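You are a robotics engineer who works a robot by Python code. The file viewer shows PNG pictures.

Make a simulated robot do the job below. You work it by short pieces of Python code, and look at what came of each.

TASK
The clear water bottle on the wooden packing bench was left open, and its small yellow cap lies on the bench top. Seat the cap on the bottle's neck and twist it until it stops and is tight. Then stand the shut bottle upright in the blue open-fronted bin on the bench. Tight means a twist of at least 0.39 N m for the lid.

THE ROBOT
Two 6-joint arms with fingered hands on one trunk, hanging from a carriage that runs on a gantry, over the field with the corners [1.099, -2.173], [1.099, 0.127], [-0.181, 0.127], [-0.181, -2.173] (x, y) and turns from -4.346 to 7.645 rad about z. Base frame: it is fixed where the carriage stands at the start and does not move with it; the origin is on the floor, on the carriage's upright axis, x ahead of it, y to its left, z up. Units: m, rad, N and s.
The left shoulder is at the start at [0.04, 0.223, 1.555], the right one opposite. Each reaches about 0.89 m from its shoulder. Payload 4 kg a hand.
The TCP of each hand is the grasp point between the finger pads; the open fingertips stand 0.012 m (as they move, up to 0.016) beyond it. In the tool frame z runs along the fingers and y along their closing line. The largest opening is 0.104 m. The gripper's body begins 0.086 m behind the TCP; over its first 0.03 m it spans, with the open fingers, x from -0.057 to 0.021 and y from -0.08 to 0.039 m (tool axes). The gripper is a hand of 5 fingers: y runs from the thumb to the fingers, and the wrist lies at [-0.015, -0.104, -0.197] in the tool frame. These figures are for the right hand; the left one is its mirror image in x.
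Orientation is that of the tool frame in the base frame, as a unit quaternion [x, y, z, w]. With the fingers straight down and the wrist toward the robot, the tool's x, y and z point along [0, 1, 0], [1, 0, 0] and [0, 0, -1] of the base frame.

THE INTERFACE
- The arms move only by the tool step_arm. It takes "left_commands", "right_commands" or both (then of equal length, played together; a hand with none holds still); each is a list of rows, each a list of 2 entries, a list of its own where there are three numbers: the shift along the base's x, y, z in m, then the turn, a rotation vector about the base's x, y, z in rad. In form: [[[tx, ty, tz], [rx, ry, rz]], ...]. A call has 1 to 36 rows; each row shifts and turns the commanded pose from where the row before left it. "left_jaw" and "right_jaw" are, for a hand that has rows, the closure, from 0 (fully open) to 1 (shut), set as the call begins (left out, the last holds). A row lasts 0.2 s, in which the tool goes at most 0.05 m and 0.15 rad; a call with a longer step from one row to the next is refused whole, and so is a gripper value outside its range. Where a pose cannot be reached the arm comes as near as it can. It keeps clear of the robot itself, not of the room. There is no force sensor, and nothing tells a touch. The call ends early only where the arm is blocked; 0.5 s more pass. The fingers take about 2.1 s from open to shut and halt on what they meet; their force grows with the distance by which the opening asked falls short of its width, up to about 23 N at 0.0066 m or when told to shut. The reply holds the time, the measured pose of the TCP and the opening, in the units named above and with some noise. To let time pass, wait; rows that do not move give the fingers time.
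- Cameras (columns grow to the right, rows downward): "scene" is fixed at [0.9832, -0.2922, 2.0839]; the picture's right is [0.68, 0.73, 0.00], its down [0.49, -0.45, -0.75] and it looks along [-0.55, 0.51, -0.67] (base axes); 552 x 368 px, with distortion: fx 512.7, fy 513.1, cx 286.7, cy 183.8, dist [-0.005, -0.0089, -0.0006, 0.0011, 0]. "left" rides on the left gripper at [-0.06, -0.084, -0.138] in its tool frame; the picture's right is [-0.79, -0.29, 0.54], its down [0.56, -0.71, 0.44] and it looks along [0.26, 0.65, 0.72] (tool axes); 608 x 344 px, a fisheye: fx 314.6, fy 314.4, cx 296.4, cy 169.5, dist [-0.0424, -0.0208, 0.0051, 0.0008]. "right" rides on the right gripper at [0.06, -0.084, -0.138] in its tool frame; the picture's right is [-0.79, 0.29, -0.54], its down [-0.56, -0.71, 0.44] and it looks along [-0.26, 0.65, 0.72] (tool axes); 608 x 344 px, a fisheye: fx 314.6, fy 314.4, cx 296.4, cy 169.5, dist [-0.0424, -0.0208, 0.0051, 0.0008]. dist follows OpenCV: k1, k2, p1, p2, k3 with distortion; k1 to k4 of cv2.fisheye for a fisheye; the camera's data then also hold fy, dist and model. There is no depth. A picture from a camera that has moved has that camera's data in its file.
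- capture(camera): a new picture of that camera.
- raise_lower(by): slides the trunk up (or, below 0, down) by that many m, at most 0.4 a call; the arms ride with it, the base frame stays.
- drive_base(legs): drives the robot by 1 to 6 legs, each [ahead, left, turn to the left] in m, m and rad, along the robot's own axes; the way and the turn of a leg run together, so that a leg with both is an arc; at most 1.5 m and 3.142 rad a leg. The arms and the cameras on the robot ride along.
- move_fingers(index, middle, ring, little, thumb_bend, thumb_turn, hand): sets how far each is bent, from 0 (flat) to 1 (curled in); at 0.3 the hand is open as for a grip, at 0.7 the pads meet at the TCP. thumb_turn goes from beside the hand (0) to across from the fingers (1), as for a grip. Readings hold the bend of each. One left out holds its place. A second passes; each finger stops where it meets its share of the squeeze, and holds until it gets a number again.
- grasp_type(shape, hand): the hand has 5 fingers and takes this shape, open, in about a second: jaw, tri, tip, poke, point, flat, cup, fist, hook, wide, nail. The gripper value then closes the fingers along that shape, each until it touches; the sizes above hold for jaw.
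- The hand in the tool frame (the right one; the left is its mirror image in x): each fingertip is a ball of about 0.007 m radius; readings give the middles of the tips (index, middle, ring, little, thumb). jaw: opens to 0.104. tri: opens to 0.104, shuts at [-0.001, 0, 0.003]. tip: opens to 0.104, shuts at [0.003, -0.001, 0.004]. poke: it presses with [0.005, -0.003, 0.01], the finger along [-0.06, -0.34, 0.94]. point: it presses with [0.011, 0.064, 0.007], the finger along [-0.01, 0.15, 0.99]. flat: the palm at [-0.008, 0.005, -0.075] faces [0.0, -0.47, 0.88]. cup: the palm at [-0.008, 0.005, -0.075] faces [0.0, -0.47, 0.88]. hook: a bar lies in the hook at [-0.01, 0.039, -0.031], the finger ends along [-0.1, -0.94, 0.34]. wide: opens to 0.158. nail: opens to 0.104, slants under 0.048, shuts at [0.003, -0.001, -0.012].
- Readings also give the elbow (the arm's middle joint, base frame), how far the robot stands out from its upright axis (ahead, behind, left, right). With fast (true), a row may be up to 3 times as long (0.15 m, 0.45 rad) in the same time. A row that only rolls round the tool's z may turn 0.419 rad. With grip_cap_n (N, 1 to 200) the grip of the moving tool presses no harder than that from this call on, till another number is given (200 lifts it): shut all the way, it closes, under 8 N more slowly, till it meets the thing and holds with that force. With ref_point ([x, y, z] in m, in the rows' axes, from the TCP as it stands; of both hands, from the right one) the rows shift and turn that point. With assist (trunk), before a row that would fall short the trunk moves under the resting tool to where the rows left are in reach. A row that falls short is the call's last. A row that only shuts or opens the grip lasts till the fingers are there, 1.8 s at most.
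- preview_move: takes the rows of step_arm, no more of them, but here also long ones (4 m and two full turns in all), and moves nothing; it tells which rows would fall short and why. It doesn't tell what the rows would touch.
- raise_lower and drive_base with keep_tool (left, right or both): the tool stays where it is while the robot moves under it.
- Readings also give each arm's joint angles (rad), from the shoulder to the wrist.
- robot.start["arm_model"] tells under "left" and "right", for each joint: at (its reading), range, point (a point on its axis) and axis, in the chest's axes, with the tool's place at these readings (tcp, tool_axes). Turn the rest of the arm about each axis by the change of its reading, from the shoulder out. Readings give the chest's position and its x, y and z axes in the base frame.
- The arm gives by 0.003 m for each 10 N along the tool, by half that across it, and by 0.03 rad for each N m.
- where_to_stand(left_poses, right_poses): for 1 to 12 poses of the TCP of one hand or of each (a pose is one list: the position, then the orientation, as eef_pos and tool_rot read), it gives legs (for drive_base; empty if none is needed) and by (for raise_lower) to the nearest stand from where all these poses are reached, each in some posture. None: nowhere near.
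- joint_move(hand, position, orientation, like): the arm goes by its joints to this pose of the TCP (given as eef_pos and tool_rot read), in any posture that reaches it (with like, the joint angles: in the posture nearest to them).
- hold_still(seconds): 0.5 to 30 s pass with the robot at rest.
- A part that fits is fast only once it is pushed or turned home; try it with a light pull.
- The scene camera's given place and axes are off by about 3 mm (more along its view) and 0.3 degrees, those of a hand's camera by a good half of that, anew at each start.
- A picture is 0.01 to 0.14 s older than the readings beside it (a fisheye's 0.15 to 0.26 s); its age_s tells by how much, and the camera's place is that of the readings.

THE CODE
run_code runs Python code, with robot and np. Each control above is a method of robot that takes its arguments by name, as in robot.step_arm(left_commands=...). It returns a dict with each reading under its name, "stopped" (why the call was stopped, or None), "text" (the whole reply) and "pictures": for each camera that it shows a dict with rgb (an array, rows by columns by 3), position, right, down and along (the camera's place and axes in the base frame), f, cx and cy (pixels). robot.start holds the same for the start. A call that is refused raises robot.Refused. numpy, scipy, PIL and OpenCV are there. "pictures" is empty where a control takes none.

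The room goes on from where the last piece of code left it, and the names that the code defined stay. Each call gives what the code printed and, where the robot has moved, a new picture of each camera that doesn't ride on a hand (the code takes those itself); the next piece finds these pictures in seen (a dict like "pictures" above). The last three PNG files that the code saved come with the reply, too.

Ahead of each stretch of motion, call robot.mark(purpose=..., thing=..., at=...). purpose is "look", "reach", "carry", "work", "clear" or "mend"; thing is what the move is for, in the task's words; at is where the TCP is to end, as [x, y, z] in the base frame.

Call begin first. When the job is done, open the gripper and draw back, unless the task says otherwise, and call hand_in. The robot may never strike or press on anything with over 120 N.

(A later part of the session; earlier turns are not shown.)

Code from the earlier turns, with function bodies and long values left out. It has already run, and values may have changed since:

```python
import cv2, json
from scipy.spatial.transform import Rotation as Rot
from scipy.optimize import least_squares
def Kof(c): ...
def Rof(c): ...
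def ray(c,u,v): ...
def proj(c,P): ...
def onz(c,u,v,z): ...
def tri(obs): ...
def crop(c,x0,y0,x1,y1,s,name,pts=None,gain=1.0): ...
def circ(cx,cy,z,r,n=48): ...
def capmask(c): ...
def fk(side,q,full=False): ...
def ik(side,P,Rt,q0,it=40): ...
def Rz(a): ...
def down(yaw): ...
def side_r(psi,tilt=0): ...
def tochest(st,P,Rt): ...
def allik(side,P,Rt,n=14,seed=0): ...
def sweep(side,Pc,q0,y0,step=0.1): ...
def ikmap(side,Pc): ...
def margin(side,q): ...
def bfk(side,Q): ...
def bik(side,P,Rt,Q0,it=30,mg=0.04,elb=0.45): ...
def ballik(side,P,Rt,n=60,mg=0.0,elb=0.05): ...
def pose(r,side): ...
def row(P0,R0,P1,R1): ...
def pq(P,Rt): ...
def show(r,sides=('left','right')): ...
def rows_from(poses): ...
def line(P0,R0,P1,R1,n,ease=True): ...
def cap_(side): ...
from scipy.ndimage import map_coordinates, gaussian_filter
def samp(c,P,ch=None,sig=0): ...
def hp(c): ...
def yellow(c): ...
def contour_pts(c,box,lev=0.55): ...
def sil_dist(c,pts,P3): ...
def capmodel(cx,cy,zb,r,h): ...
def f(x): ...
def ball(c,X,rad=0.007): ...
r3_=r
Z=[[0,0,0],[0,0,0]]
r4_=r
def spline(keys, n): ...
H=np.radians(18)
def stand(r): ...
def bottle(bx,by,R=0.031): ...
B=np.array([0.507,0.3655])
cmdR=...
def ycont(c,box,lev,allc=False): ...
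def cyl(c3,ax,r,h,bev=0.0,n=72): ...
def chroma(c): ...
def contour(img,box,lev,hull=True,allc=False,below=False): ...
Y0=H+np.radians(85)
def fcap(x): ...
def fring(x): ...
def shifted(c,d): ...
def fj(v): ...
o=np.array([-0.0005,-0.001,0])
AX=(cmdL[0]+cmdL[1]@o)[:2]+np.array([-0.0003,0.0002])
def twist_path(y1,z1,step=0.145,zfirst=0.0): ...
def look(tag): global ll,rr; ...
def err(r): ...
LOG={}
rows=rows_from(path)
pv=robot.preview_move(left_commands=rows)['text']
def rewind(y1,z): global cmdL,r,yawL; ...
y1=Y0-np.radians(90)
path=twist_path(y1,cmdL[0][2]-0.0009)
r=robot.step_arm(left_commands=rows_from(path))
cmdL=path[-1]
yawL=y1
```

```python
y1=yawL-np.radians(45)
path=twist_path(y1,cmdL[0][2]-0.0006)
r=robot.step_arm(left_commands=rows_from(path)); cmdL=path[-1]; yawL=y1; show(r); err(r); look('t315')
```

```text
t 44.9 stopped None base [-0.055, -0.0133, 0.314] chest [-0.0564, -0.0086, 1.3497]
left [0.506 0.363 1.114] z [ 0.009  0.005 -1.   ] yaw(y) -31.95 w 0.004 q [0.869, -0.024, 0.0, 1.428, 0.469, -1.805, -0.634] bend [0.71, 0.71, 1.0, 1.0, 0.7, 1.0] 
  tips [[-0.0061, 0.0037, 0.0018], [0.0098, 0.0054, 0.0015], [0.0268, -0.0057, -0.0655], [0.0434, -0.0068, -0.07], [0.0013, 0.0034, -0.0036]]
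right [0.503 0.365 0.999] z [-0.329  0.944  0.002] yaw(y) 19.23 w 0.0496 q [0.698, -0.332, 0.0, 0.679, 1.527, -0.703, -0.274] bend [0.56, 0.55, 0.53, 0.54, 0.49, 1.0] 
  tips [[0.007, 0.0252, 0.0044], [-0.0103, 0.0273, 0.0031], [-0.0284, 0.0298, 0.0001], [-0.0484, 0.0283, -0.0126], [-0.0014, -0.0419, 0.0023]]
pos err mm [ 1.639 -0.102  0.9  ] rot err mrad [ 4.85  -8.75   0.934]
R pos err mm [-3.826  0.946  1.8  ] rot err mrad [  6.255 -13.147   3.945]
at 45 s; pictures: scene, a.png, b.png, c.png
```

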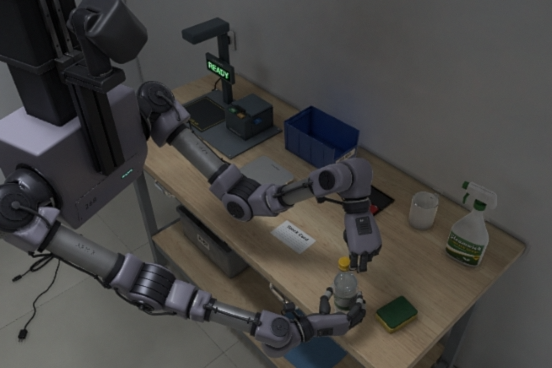

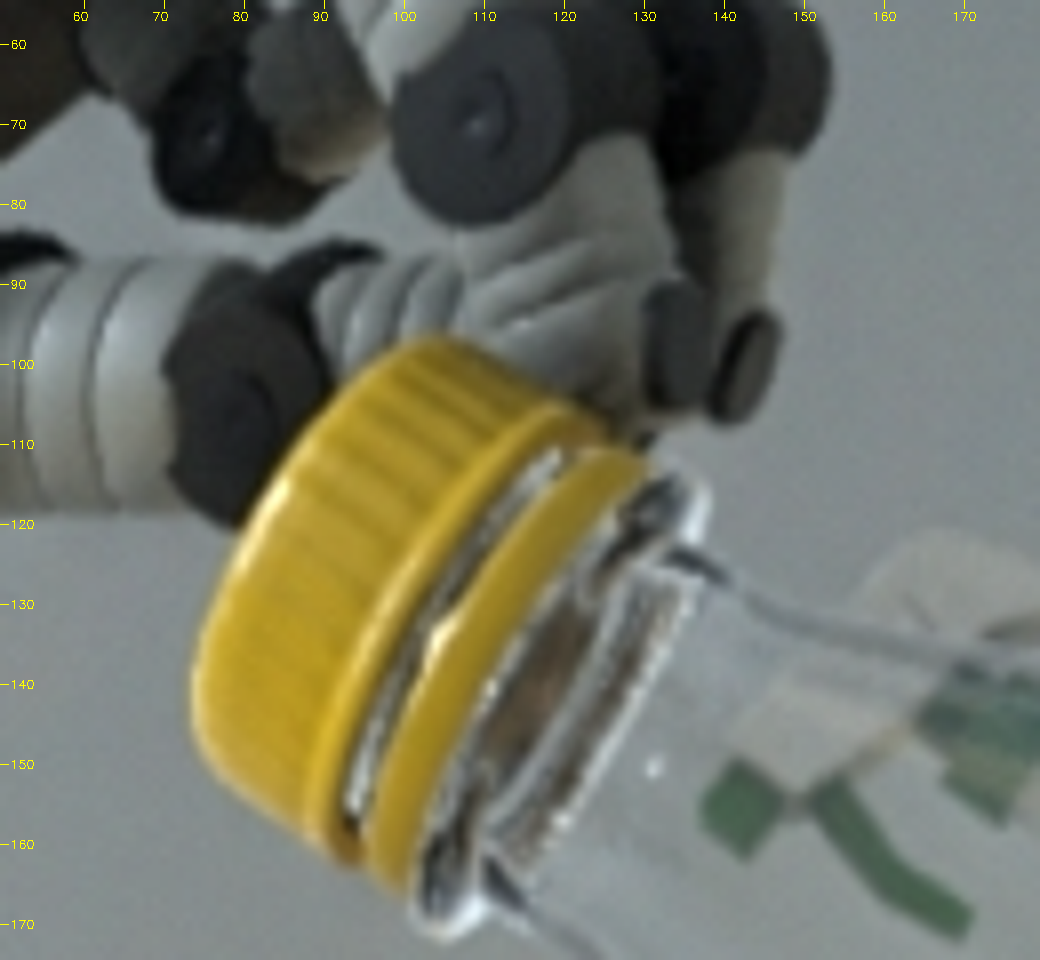

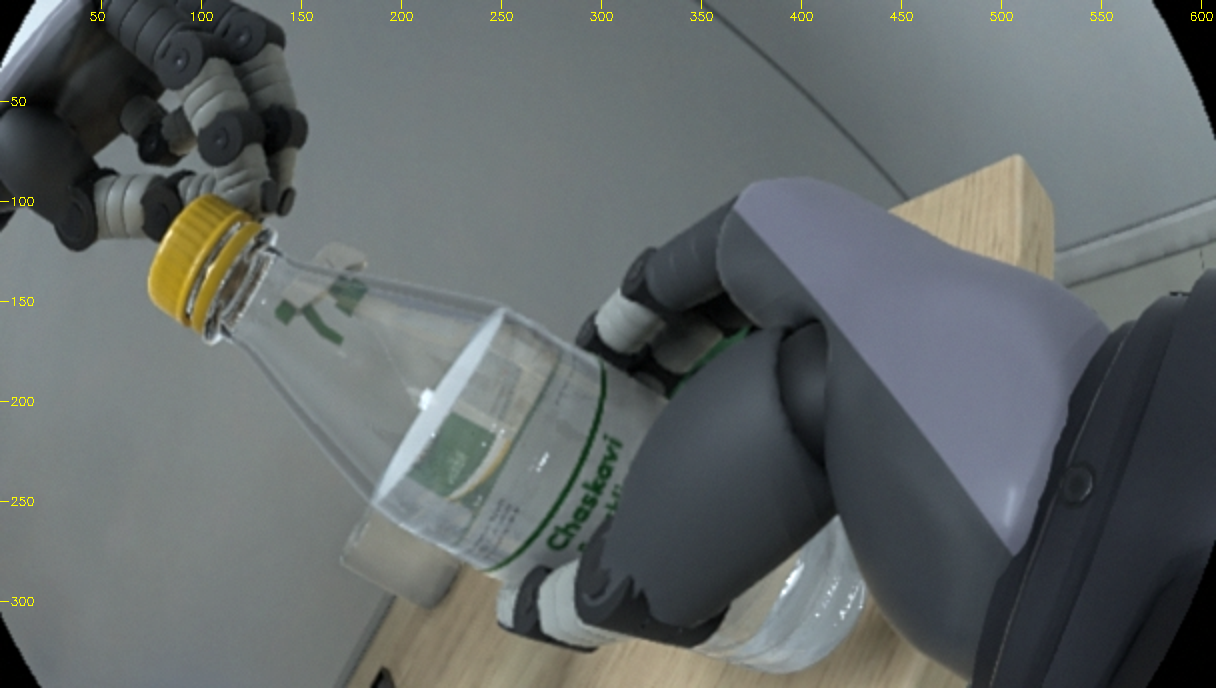

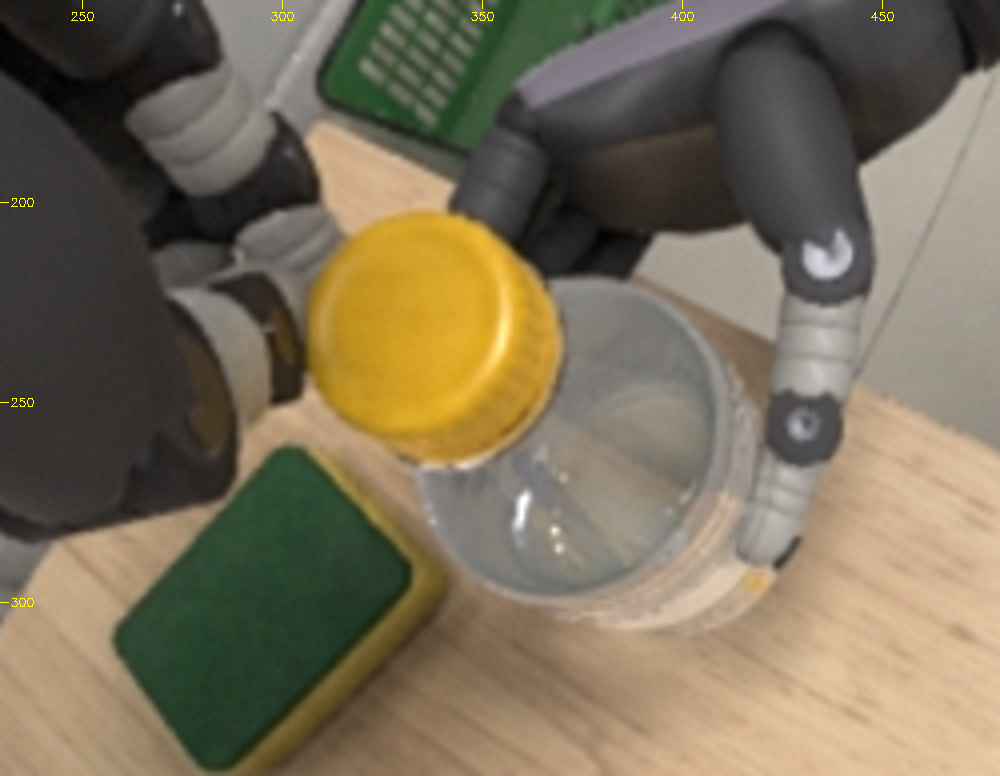

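```python
robot.mark(purpose='mend',thing='water bottle',at=[float(AX[0]),float(AX[1]),1.14])
r=robot.step_arm(left_commands=[Z],left_jaw=0.50)
YW=H+np.radians(5)
tgt=(np.r_[AX,1.138],down(YW))
path=line(*cmdL,*tgt,8)
for k in range(1,9): path[k]=(np.r_[path[k][0][:2],cmdL[0][2]+(1.138-cmdL[0][2])*min(1,k/3)],path[k][1])
r=robot.step_arm(left_commands=rows_from(path)); cmdL=path[-1]; yawL=YW; show(r); err(r); look('mend1')
```

```text
t 48.9 stopped None base [-0.0549, -0.0133, 0.314] chest [-0.0564, -0.0088, 1.3497]
left [0.503 0.363 1.136] z [ 0.002 -0.004 -1.   ] yaw(y) 23.26 w 0.0533 q [0.803, -0.262, 0.0, 1.525, -0.312, -1.686, 0.08] bend [0.5, 0.5, 0.95, 0.96, 0.48, 1.0] 
  tips [[-0.0082, 0.0322, 0.0036], [0.01, 0.034, 0.0038], [0.0265, -0.0071, -0.0566], [0.0421, -0.0101, -0.0614], [0.0002, -0.0345, 0.0028]]
right [0.506 0.365 0.996] z [-0.324  0.946  0.003] yaw(y) 18.93 w 0.0487 q [0.71, -0.326, 0.0, 0.66, 1.531, -0.7, -0.269] bend [0.53, 0.52, 0.51, 0.52, 0.53, 1.0] 
  tips [[0.0074, 0.0284, 0.0045], [-0.0095, 0.0297, 0.0046], [-0.029, 0.0327, 0.0001], [-0.0504, 0.0325, -0.0135], [0.0004, -0.0364, 0.0026]]
pos err mm [-0.647 -0.208 -1.8  ] rot err mrad [-3.876 -2.232  4.461]
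R pos err mm [-1.526  0.846 -0.8  ] rot err mrad [ 3.124 -0.491 -1.151]
at 49 s; pictures: scene, a.png, b.png, c.png
```

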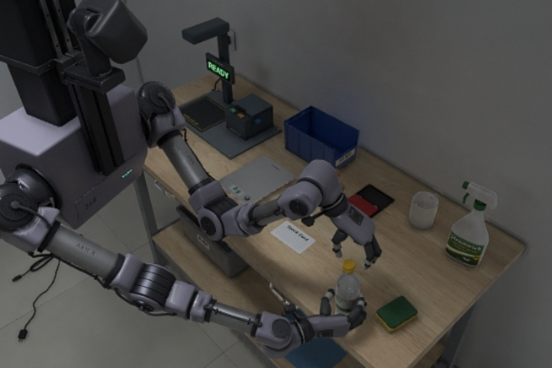

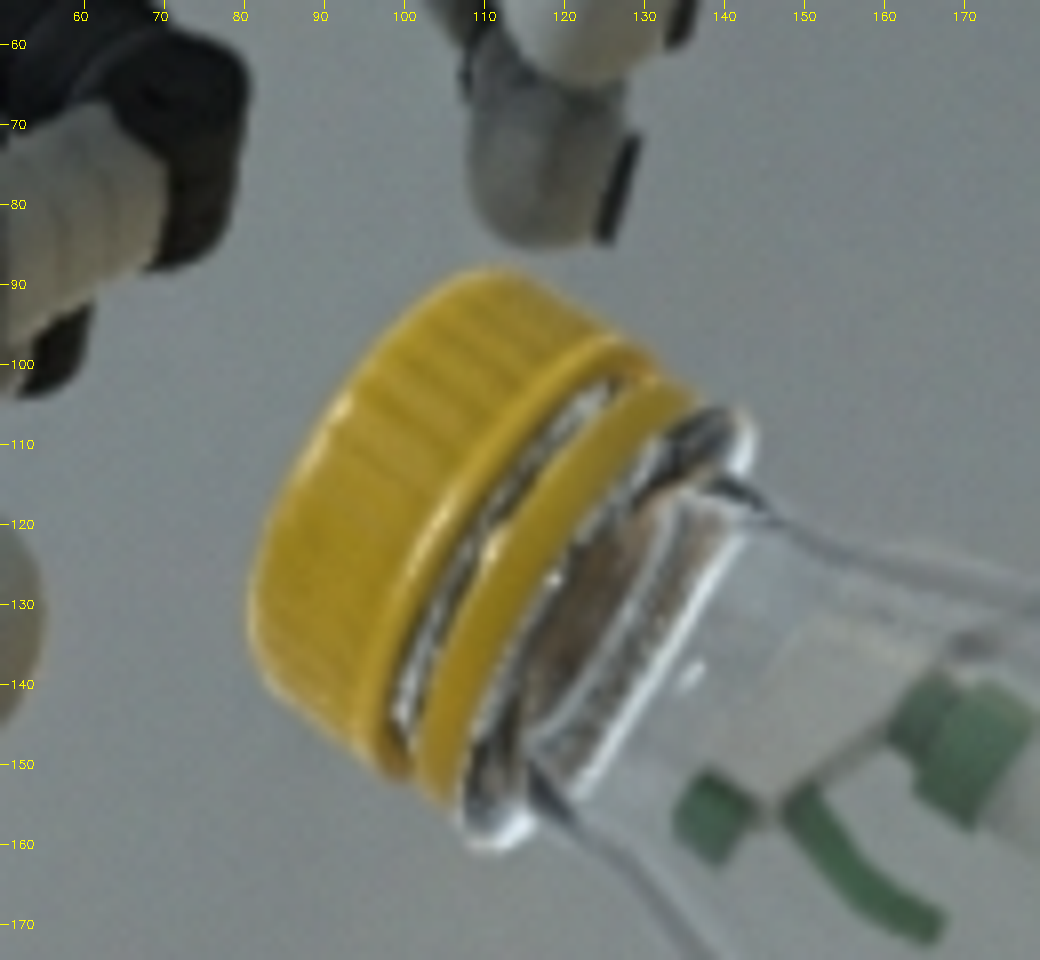

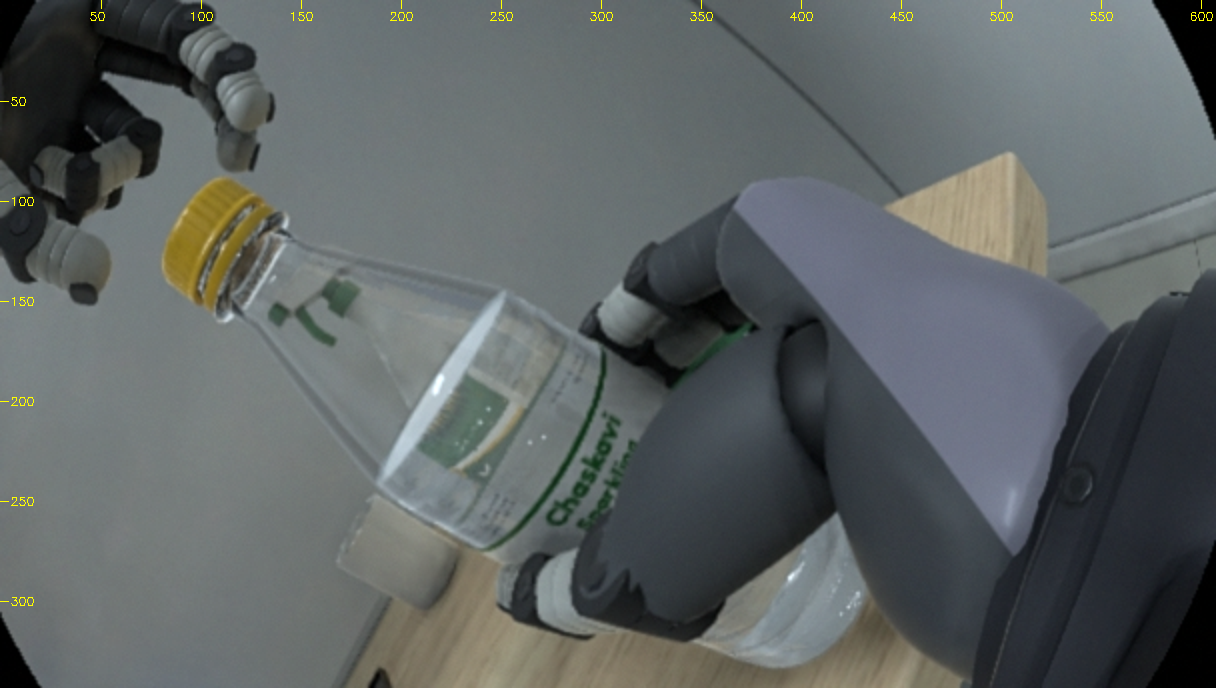

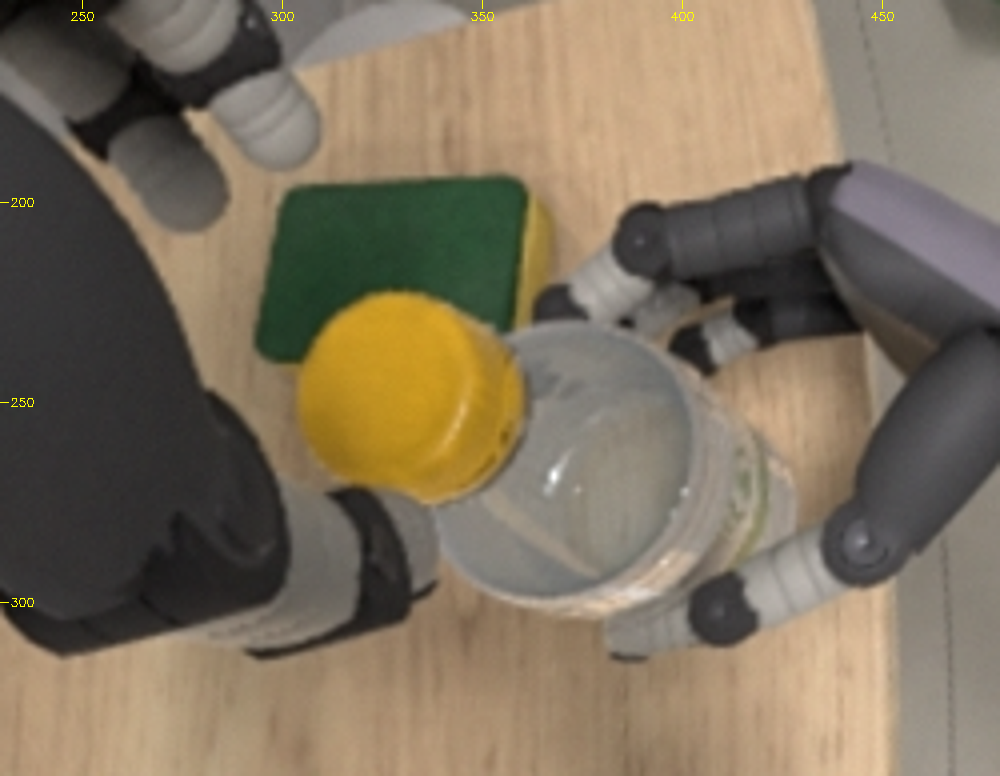

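```python
def unwrap(c,ctr,r_,az0,azs,zs,ax=(0,0)):
    A,Zz=np.meshgrid(az0+azs,zs); P=np.c_[ctr[0]+r_*np.cos(A.ravel())+ax[0]*Zz.ravel(),ctr[1]+r_*np.sin(A.ravel())+ax[1]*Zz.ravel(),ctr[2]+Zz.ravel()]
    uv=proj(c,P); return np.stack([map_coordinates(c['rgb'][...,k].astype(float),[uv[:,1],uv[:,0]],order=3).reshape(A.shape) for k in range(3)],-1)
def fitcap(rc,lc,x0,boxr,boxl,clsel=None):
    pr=contour(chroma(rc),boxr,33,allc=True); pl=ycont(lc,boxl,0.66)
    if clsel is not None: pl=pl[clsel(pl)]
    return pr,pl
rc,lc,rd=LOG['mend1']
pr,pl=fitcap(rc,lc,None,(70,80,145,165),(298,216,366,280))
def fm(v):
    l_=shifted(lc,v[5:8]); M=np.vstack([cyl(v[:3],v[3:5],0.0152,0.0125,0.0012),cyl(v[:3]-0.005*np.array([v[3],v[4],1]),v[3:5],0.015,0.003)])
    sel=(pr[:,0]-128)*0.83+(pr[:,1]-130)*0.55<-9
    return np.r_[sil_dist(rc,pr[sel],M),sil_dist(l_,pl,M),v[5:8]/0.002]
sm=least_squares(fm,[0.50,0.36,1.103,0,0,0,0,0],loss='soft_l1',f_scale=0.4,x_scale=[.001]*3+[.02,.02]+[.001]*3); print(np.round(sm.x*1000,1),np.abs(sm.fun).mean())
# background rotation of right camera
def bgshift(c0,c1,boxes):
    out=[]
    for x0,y0,x1,y1 in boxes:
        a=c0['rgb'].mean(2).astype(np.float32); b=c1['rgb'].mean(2).astype(np.float32)
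        W=np.array([[1,0,x0],[0,1,y0]],np.float32)
        try:
            _,W=cv2.findTransformECC(a[y0:y1,x0:x1],b,W,cv2.MOTION_TRANSLATION,(3,100,1e-6),None,3); out.append(W[:,2]-[x0,y0])
        except Exception as e: out.append([np.nan]*2)
    return np.array(out)
boxes=[(480,68,530,110),(165,275,215,310),(570,95,600,125)]
for k in ('t90','t180','t270','t315','mend1'):
    print(k,bgshift(LOG['open1'][0],LOG[k][0],boxes).ravel())
for nm,rd in (('touch',r3_),('free',r4_),('t90',LOG['t90'][2]),('t270',LOG['t270'][2])):
    Pq,Rq=fk('left',np.array(rd['left_joint angles'])); Pc_,Rc_=tochest(stand(rd),*pose(rd,'left')); print(nm,(Pc_-Pq)*1000,Rot.from_matrix(Rc_@Rq.T).as_rotvec()*1000)
v=sm.x; M=np.vstack([cyl(v[:3],v[3:5],0.0152,0.0125,0.0012),cyl(v[:3]-0.005*np.array([v[3],v[4],1]),v[3:5],0.015,0.003)])
crop(rc,50,55,180,175,8,'a.png',proj(rc,M),gain=1.5); crop(rc,0,0,608,344,2,'b.png',proj(rc,bottle(*B)),gain=1.4)
```

```text
[ 500.3  359.7 1105.1  -53.8    5.7   -2.6   -2.     2.7] 0.29301241604435935
t90 [-0.021  0.686 -0.185  0.642  0.12   0.131]
t180 [-0.049  0.899  0.281  0.58   0.452  0.378]
t270 [-1.287  1.488 -0.454  1.673  0.193  0.444]
t315 [ 2.474  0.205  2.61  -1.153  3.875  1.163]
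mend1 [-1.346 -1.065  0.146 -0.297 -1.581 -0.712]
touch [ 0.349 -0.184 -1.569] [-1.263  2.22  -1.307]
free [ 0.7   -2.259 -0.582] [-1.422 -0.523  0.693]
t90 [0.701 0.252 0.39 ] [3.215 1.967 1.412]
t270 [-1.467  0.011 -0.765] [-0.787  1.028 -0.681]
at 49 s; pictures: a.png, b.png
```

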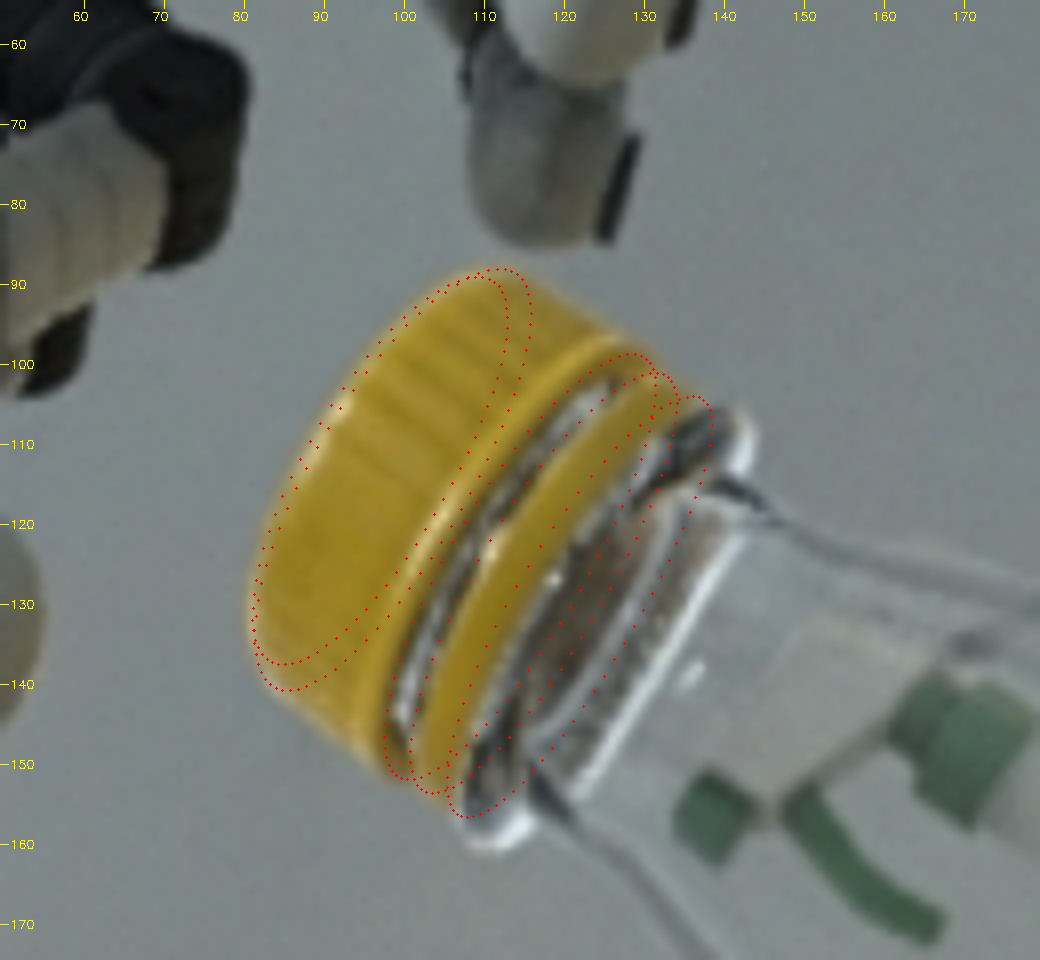

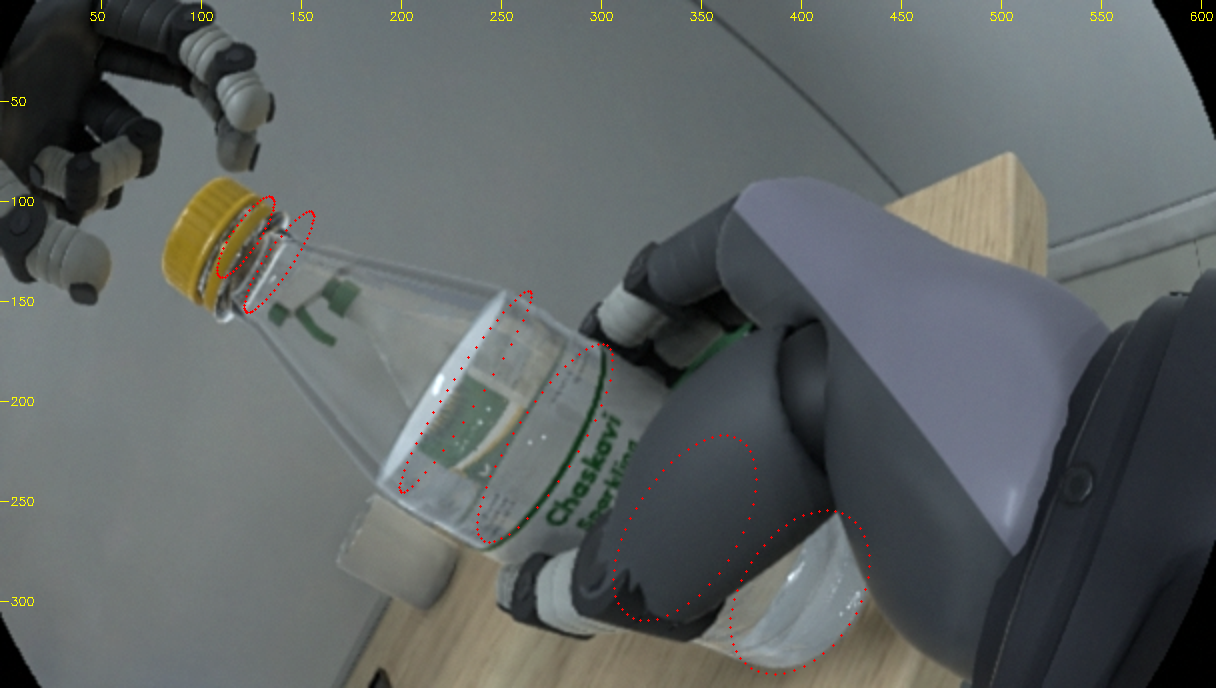

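```python
tgt=(cmdR[0]+np.array([-0.001,0.0,0.016]),cmdR[1])
rows=rows_from(line(*cmdR,*tgt,3)); pv=robot.preview_move(right_commands=rows)['text']; print(pv[:150])
robot.mark(purpose='mend',thing='water bottle',at=list(map(float,tgt[0])))
r=robot.step_arm(right_commands=[Z],right_jaw=0.22); show(r,['right'])
if pv.startswith('every row'):
    r=robot.step_arm(right_commands=rows); cmdR=tgt
show(r,['right']); err(r); look('mend2')
crop(rr,0,0,608,344,2,'b.png',proj(rr,bottle(*B)),gain=1.4)
P,Rt=pose(r,'right'); tips=np.array(r['right_fingertips'])@Rt.T+P
crop(ll,280,170,480,344,5,'c.png',np.vstack([ball(ll,t_) for t_ in tips]+[proj(ll,bottle(*B))]))
```

```text
right hand would fall short: row 2, 3 (row 2: the arm would meet the robot's body; short by 0.007 m and 0.0 rad; the last pose is in reach with the tr
t 50.6 stopped None base [-0.0549, -0.0133, 0.314] chest [-0.0561, -0.0087, 1.3497]
right [0.506 0.366 0.996] z [-0.324  0.946  0.003] yaw(y) 18.93 w 0.0795 q [0.71, -0.326, 0.0, 0.661, 1.527, -0.7, -0.265] bend [0.39, 0.39, 0.39, 0.4, 0.4, 0.99] 
  tips [[0.01, 0.0475, 0.0045], [-0.0097, 0.0469, 0.0033], [-0.0301, 0.048, -0.0005], [-0.0534, 0.0458, -0.0137], [0.0002, -0.0495, 0.0033]]
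t 50.6 stopped None base [-0.0549, -0.0133, 0.314] chest [-0.0561, -0.0087, 1.3497]
right [0.506 0.366 0.996] z [-0.324  0.946  0.003] yaw(y) 18.93 w 0.0795 q [0.71, -0.326, 0.0, 0.661, 1.527, -0.7, -0.265] bend [0.39, 0.39, 0.39, 0.4, 0.4, 0.99] 
  tips [[0.01, 0.0475, 0.0045], [-0.0097, 0.0469, 0.0033], [-0.0301, 0.048, -0.0005], [-0.0534, 0.0458, -0.0137], [0.0002, -0.0495, 0.0033]]
pos err mm [-0.347 -0.008 -1.7  ] rot err mrad [-2.771 -0.564  2.791]
R pos err mm [-1.226  1.246 -0.6  ] rot err mrad [ 3.124 -0.491 -1.151]
at 51 s; pictures: scene, a.png, b.png, c.png
```

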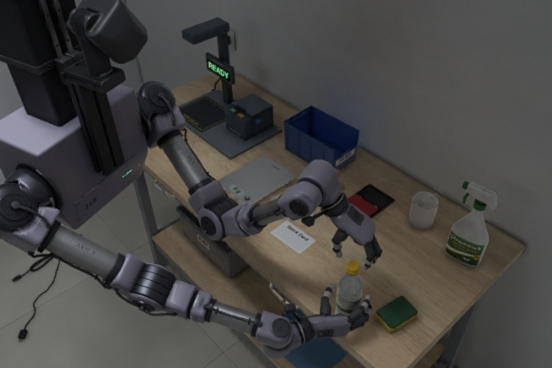

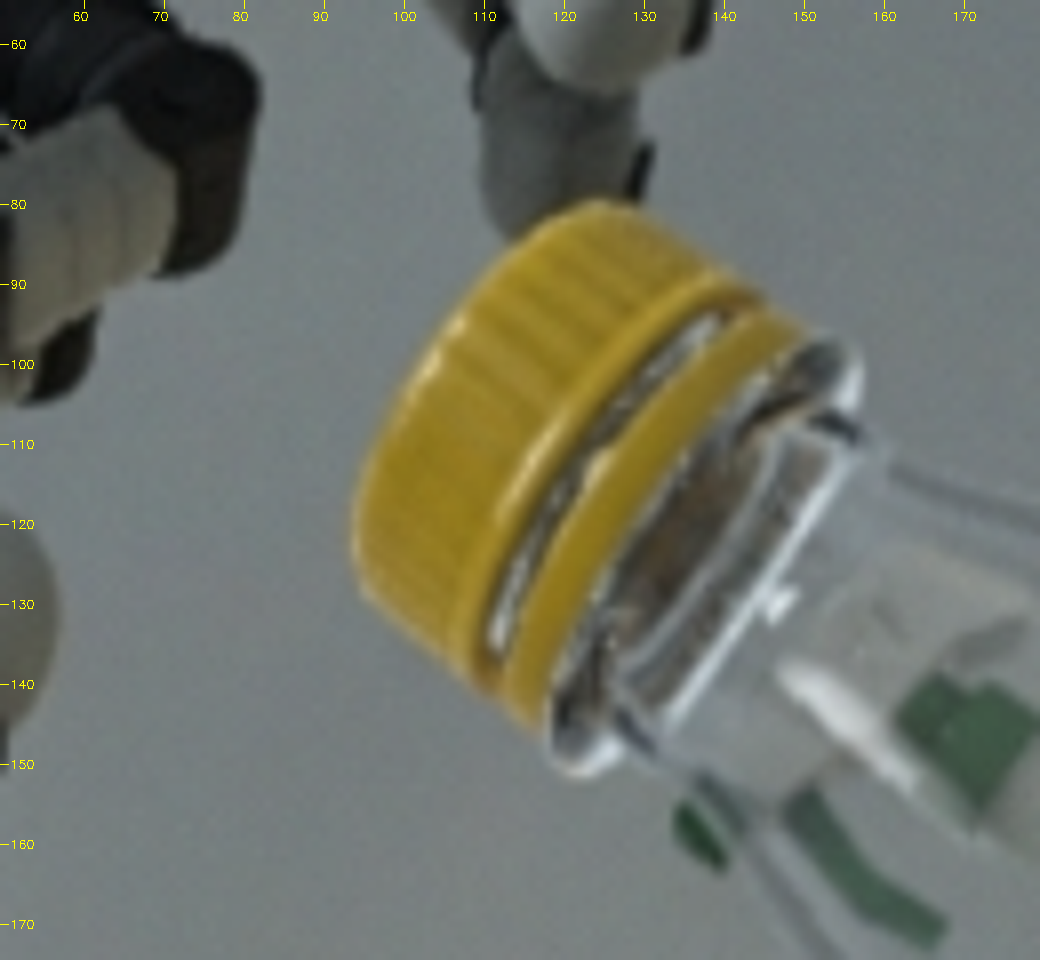

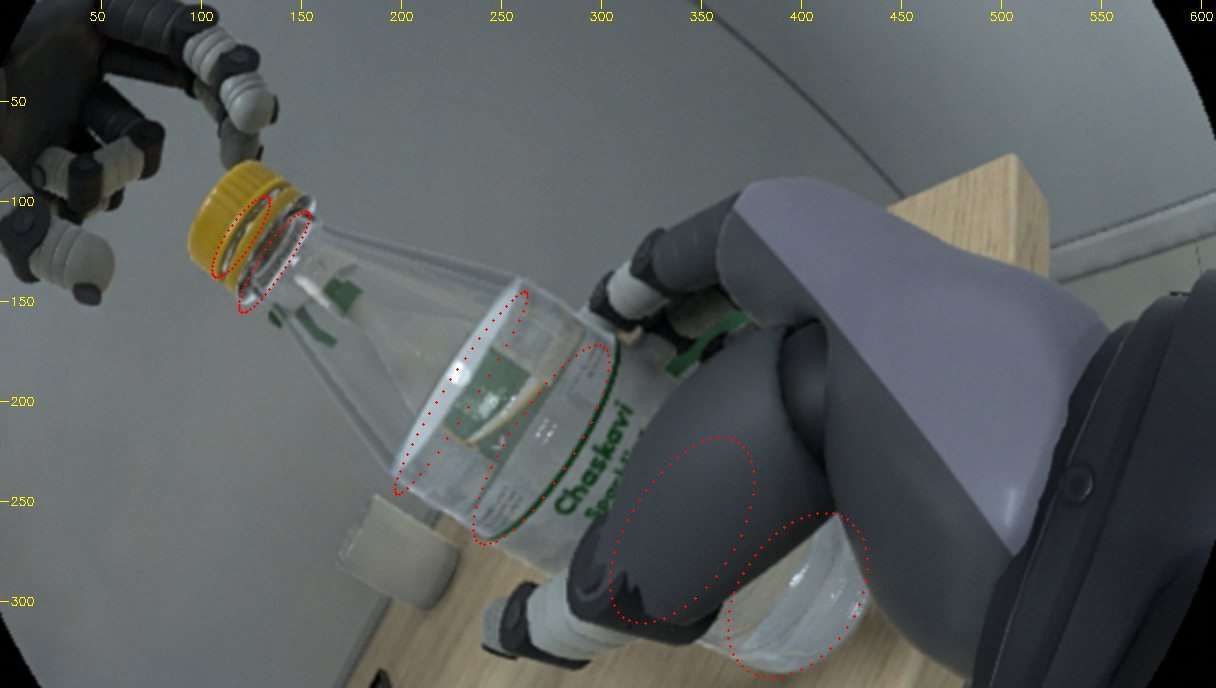

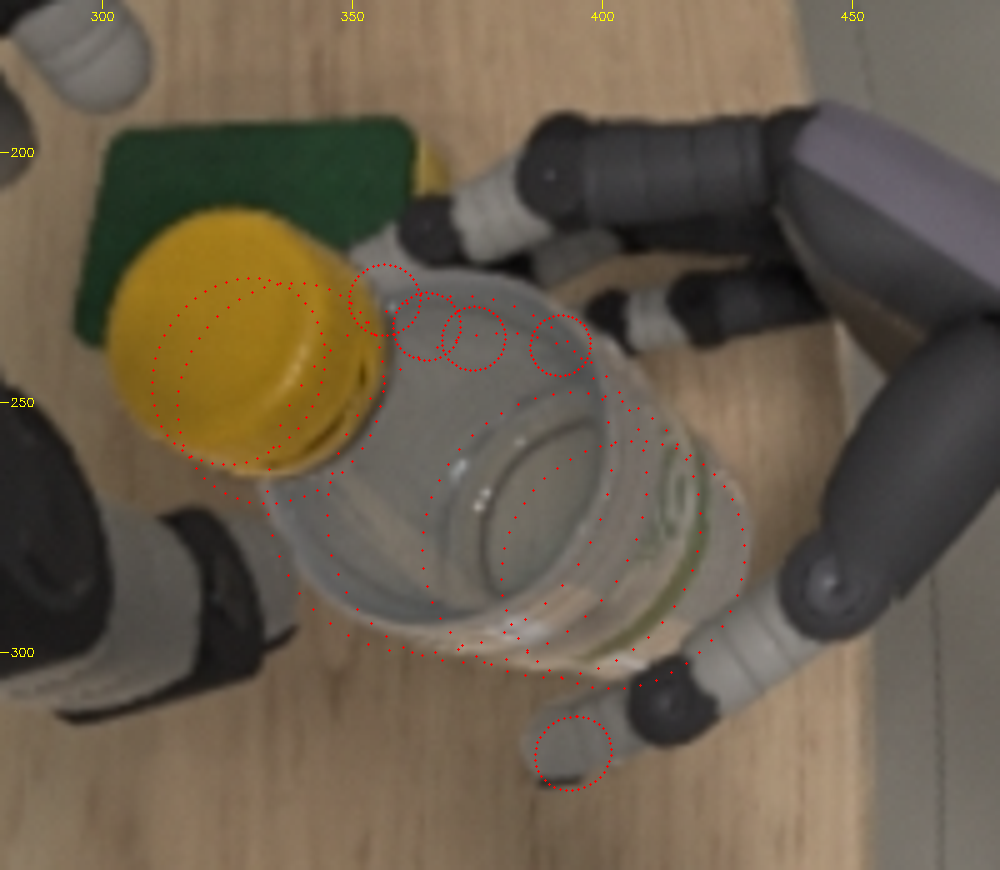

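```python
def capfit(rc,lc,x0=(0.508,0.366,1.103),free_tilt=False,boxr=(70,70,160,165),boxl=(275,195,366,280),sel_l=None):
    pr=contour(chroma(rc),boxr,33,allc=True); pl=ycont(lc,boxl,0.66)
    if sel_l is not None: pl=pl[sel_l(pl)]
    cu=proj(rc,[x0])[0]; pr=pr[((pr-cu)@[0.83,0.55])<2]
    def fm(v):
        ax=v[3:5] if free_tilt else (0,0)
        l_=shifted(lc,v[5:8]); M=np.vstack([cyl(v[:3],ax,0.0152,0.013,0.0012),cyl(v[:3]-0.005*np.array([ax[0],ax[1],1]),ax,0.015,0.003)])
        return np.r_[sil_dist(rc,pr,M),sil_dist(l_,pl,M),v[5:8]/0.001,v[3:5]]
    sm=least_squares(fm,[*x0,0,0,0,0,0],loss='soft_l1',f_scale=0.4,x_scale=[.001]*3+[.02,.02]+[.001]*3); print('capfit',np.round(sm.x*1000,1),np.abs(sm.fun).mean()); return sm.x
v=capfit(rr,ll); capfit(rr,ll,free_tilt=True)
tgt=(cmdR[0]+np.array([0.0035,0.0012,0.0]),cmdR[1])
rows=[row(*cmdR,*tgt)]; pv=robot.preview_move(right_commands=rows)['text']; print(pv[:150])
```

```text
capfit [ 509.6  364.3 1102.4   -0.     0.    -1.1   -0.3    0.1] 0.31364441485018546
capfit [ 509.7  364.4 1102.7  -17.3  -28.4   -1.    -0.1    0.2] 0.30134278745933724
every row is in reach
right fingertips at the last pose, as now bent (base frame): [[0.553, 0.385, 1.007], [0.553, 0.385, 0.987], [0.555, 0.381, 0.967
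at 51 s; pictures: scene
```

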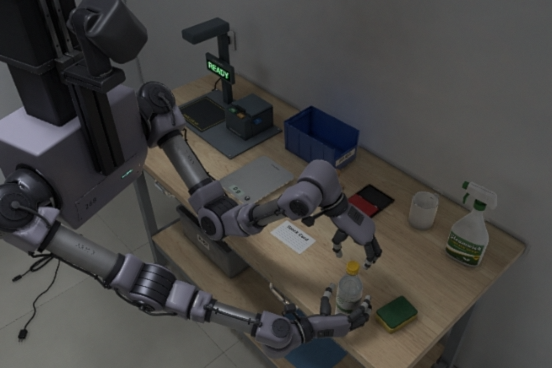

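```python
tgt=(cmdR[0]+np.array([0.0035,-0.0003,0.0]),cmdR[1])
robot.mark(purpose='mend',thing='water bottle',at=list(map(float,tgt[0])))
r=robot.step_arm(right_commands=[row(*cmdR,*tgt),Z,Z,Z],right_jaw=1.0,grip_cap_n=8); cmdR=tgt
r=robot.step_arm(right_commands=[Z]*3,right_jaw=1.0,grip_cap_n=200); show(r); err(r); look('mend3')
v=capfit(rr,ll); capfit(rr,ll,free_tilt=True)
P,Rt=pose(r,'left'); print('cap in left tool',Rt.T@(v[:3]-v[5:8]-P))
```

```text
t 52.9 stopped None base [-0.0549, -0.0133, 0.314] chest [-0.0562, -0.0087, 1.3497]
left [0.503 0.363 1.136] z [ 0.001 -0.003 -1.   ] yaw(y) 23.16 w 0.0533 q [0.803, -0.26, 0.0, 1.527, -0.311, -1.686, 0.077] bend [0.5, 0.5, 0.95, 0.96, 0.48, 1.0] 
  tips [[-0.0082, 0.0322, 0.0036], [0.01, 0.034, 0.0038], [0.0265, -0.0071, -0.0566], [0.0421, -0.0101, -0.0614], [0.0002, -0.0345, 0.0028]]
right [0.51  0.365 0.996] z [-0.326  0.945  0.   ] yaw(y) 19.05 w 0.0493 q [0.735, -0.318, 0.0, 0.618, 1.564, -0.702, -0.3] bend [0.51, 0.51, 0.51, 0.53, 0.52, 1.0] 
  tips [[0.0087, 0.0308, 0.0043], [-0.0088, 0.0312, 0.0042], [-0.0286, 0.0325, 0.0], [-0.0492, 0.0297, -0.0118], [-0.0002, -0.036, 0.003]]
pos err mm [-0.647 -0.008 -1.8  ] rot err mrad [-2.771 -0.564  2.791]
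R pos err mm [-0.726  0.446 -0.6  ] rot err mrad [ 1.811 -4.765  0.821]
capfit [ 511.4  363.8 1104.1    0.    -0.    -1.7   -0.6    2.2] 0.3013128729234571
capfit [ 511.5  363.9 1104.4  -21.9  -26.    -1.6   -0.4    2.2] 0.28015299174999325
cap in left tool [-0.003  0.01   0.034]
at 53 s; pictures: scene, a.png, b.png, c.png
```

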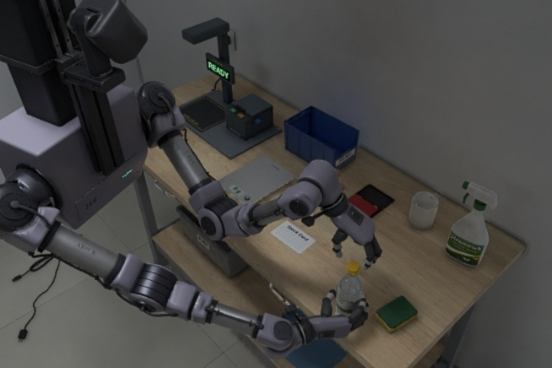

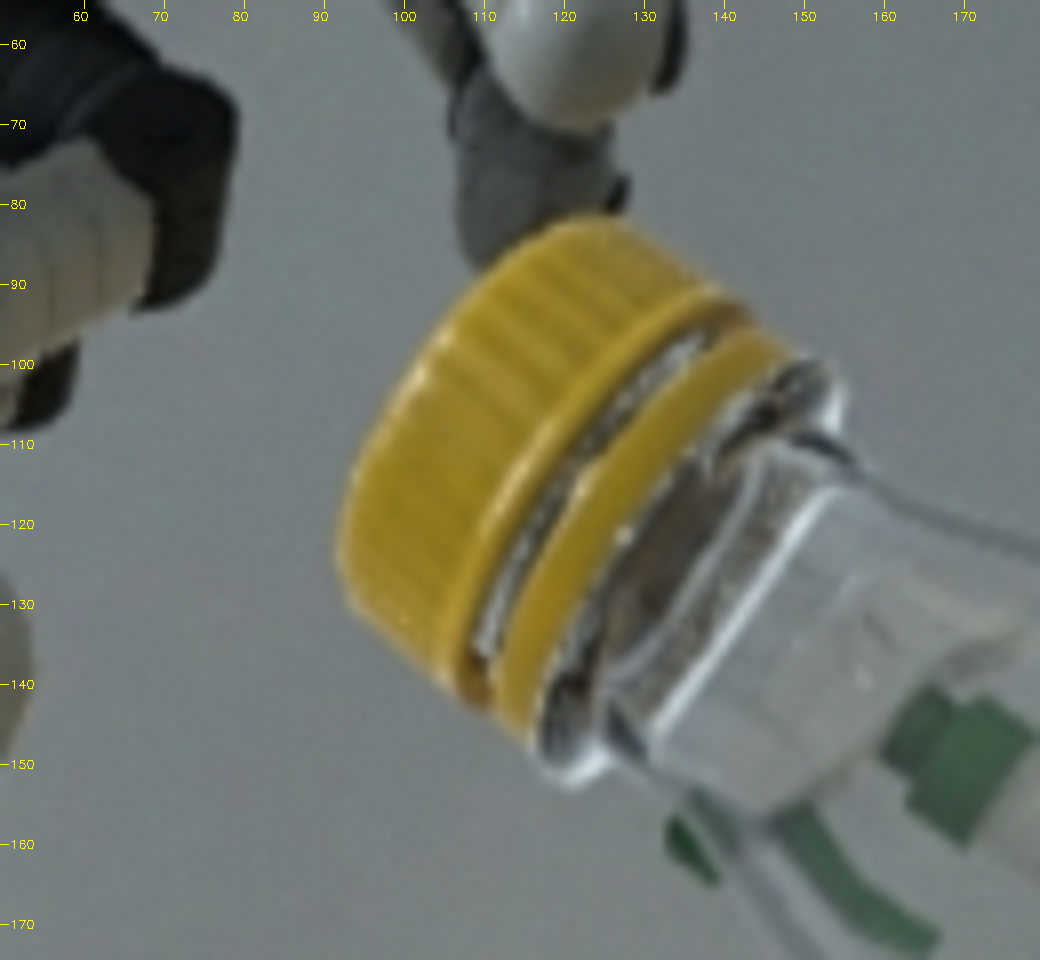

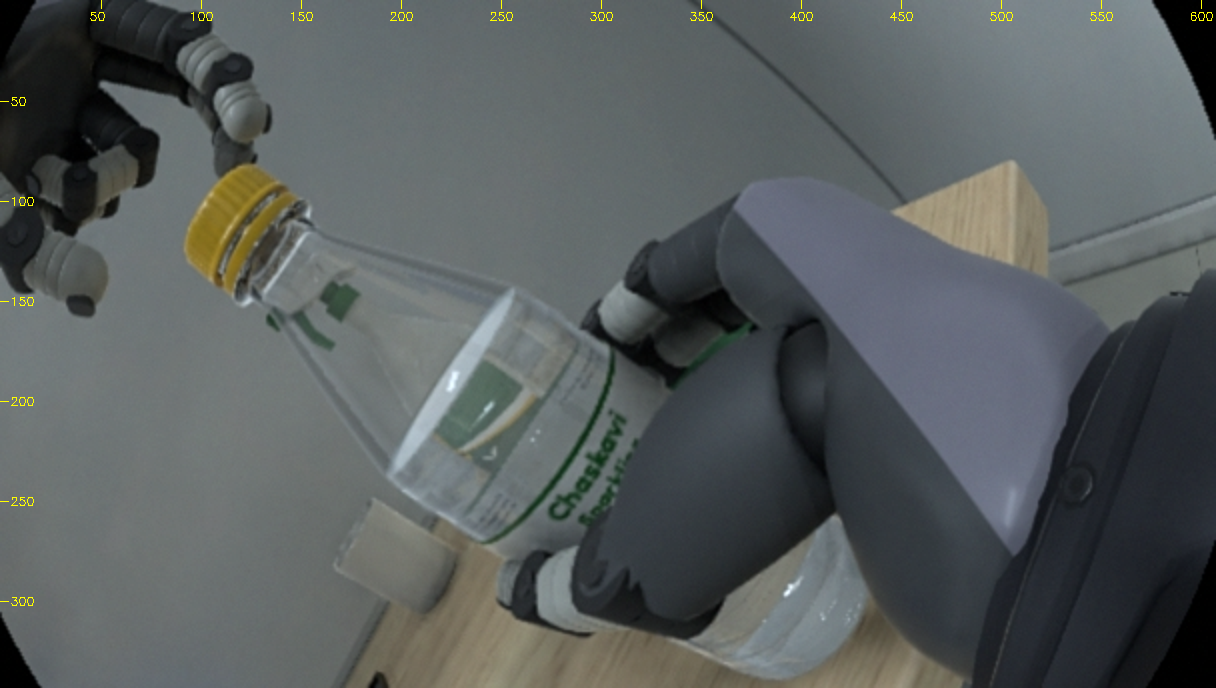

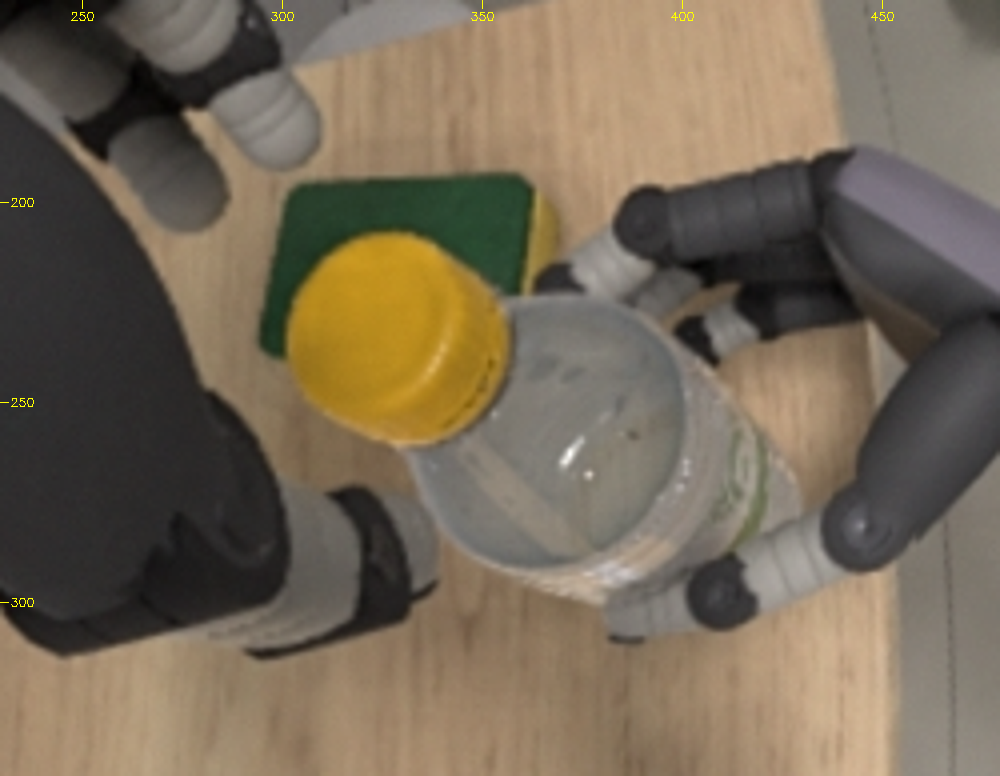

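```python
ct=Rt.T@(v[:3]-v[5:8]-P); print(np.round(ct*1000,1))
want=np.array([0.0015,0.002,0.0115])
Pt=P+Rt@(ct-want); print(Pt)
tgt=(Pt,down(YW))
path=[cmdL,(np.r_[Pt[:2],1.130],tgt[1]),(np.r_[Pt[:2],1.120],tgt[1]),tgt]
rows=rows_from(path); pv=robot.preview_move(left_commands=rows+[[[0,0,0],[0,0,-0.14]]]*6)['text']; print(pv[:150])
if pv.startswith('every row'):
    robot.mark(purpose='mend',thing='yellow cap',at=list(map(float,Pt)))
    r=robot.step_arm(left_commands=rows); cmdL=tgt; show(r,['left']); err(r); look('u0')
    v=capfit(rr,ll,sel_l=lambda p_:(p_[:,1]<240)&(p_[:,0]>282)|(p_[:,0]>325))
    P,Rt=pose(r,'left'); print('cap in left tool',np.round(1000*Rt.T@(v[:3]-v[5:8]-P),1))
```

```text
[-2.6 10.3 34.2]
[0.512 0.362 1.113]
every row is in reach
left fingertips at the last pose, as now bent (base frame): [[0.538, 0.34, 1.109], [0.546, 0.357, 1.109], [0.517, 0.389, 1.169],
t 54.0 stopped None base [-0.0549, -0.0133, 0.314] chest [-0.0561, -0.0086, 1.3497]
left [0.513 0.363 1.112] z [ 0.001 -0.003 -1.   ] yaw(y) 23.16 w 0.0533 q [0.775, -0.26, 0.0, 1.482, -0.309, -1.618, 0.093] bend [0.5, 0.5, 0.95, 0.96, 0.48, 1.0] 
  tips [[-0.0082, 0.0322, 0.0036], [0.01, 0.034, 0.0038], [0.0265, -0.0071, -0.0566], [0.0421, -0.0101, -0.0614], [0.0002, -0.0345, 0.0028]]
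pos err mm [ 1.056  0.889 -1.375] rot err mrad [-2.771 -0.564  2.791]
R pos err mm [-0.626  0.546 -0.6  ] rot err mrad [ 1.811 -4.765  0.821]
capfit [ 511.3  364.1 1104.2    0.    -0.    -0.7    1.     1.3] 0.32316761093112356
cap in left tool [ 0.3 -0.8  9.2]
at 54 s; pictures: scene, a.png, b.png, c.png
```

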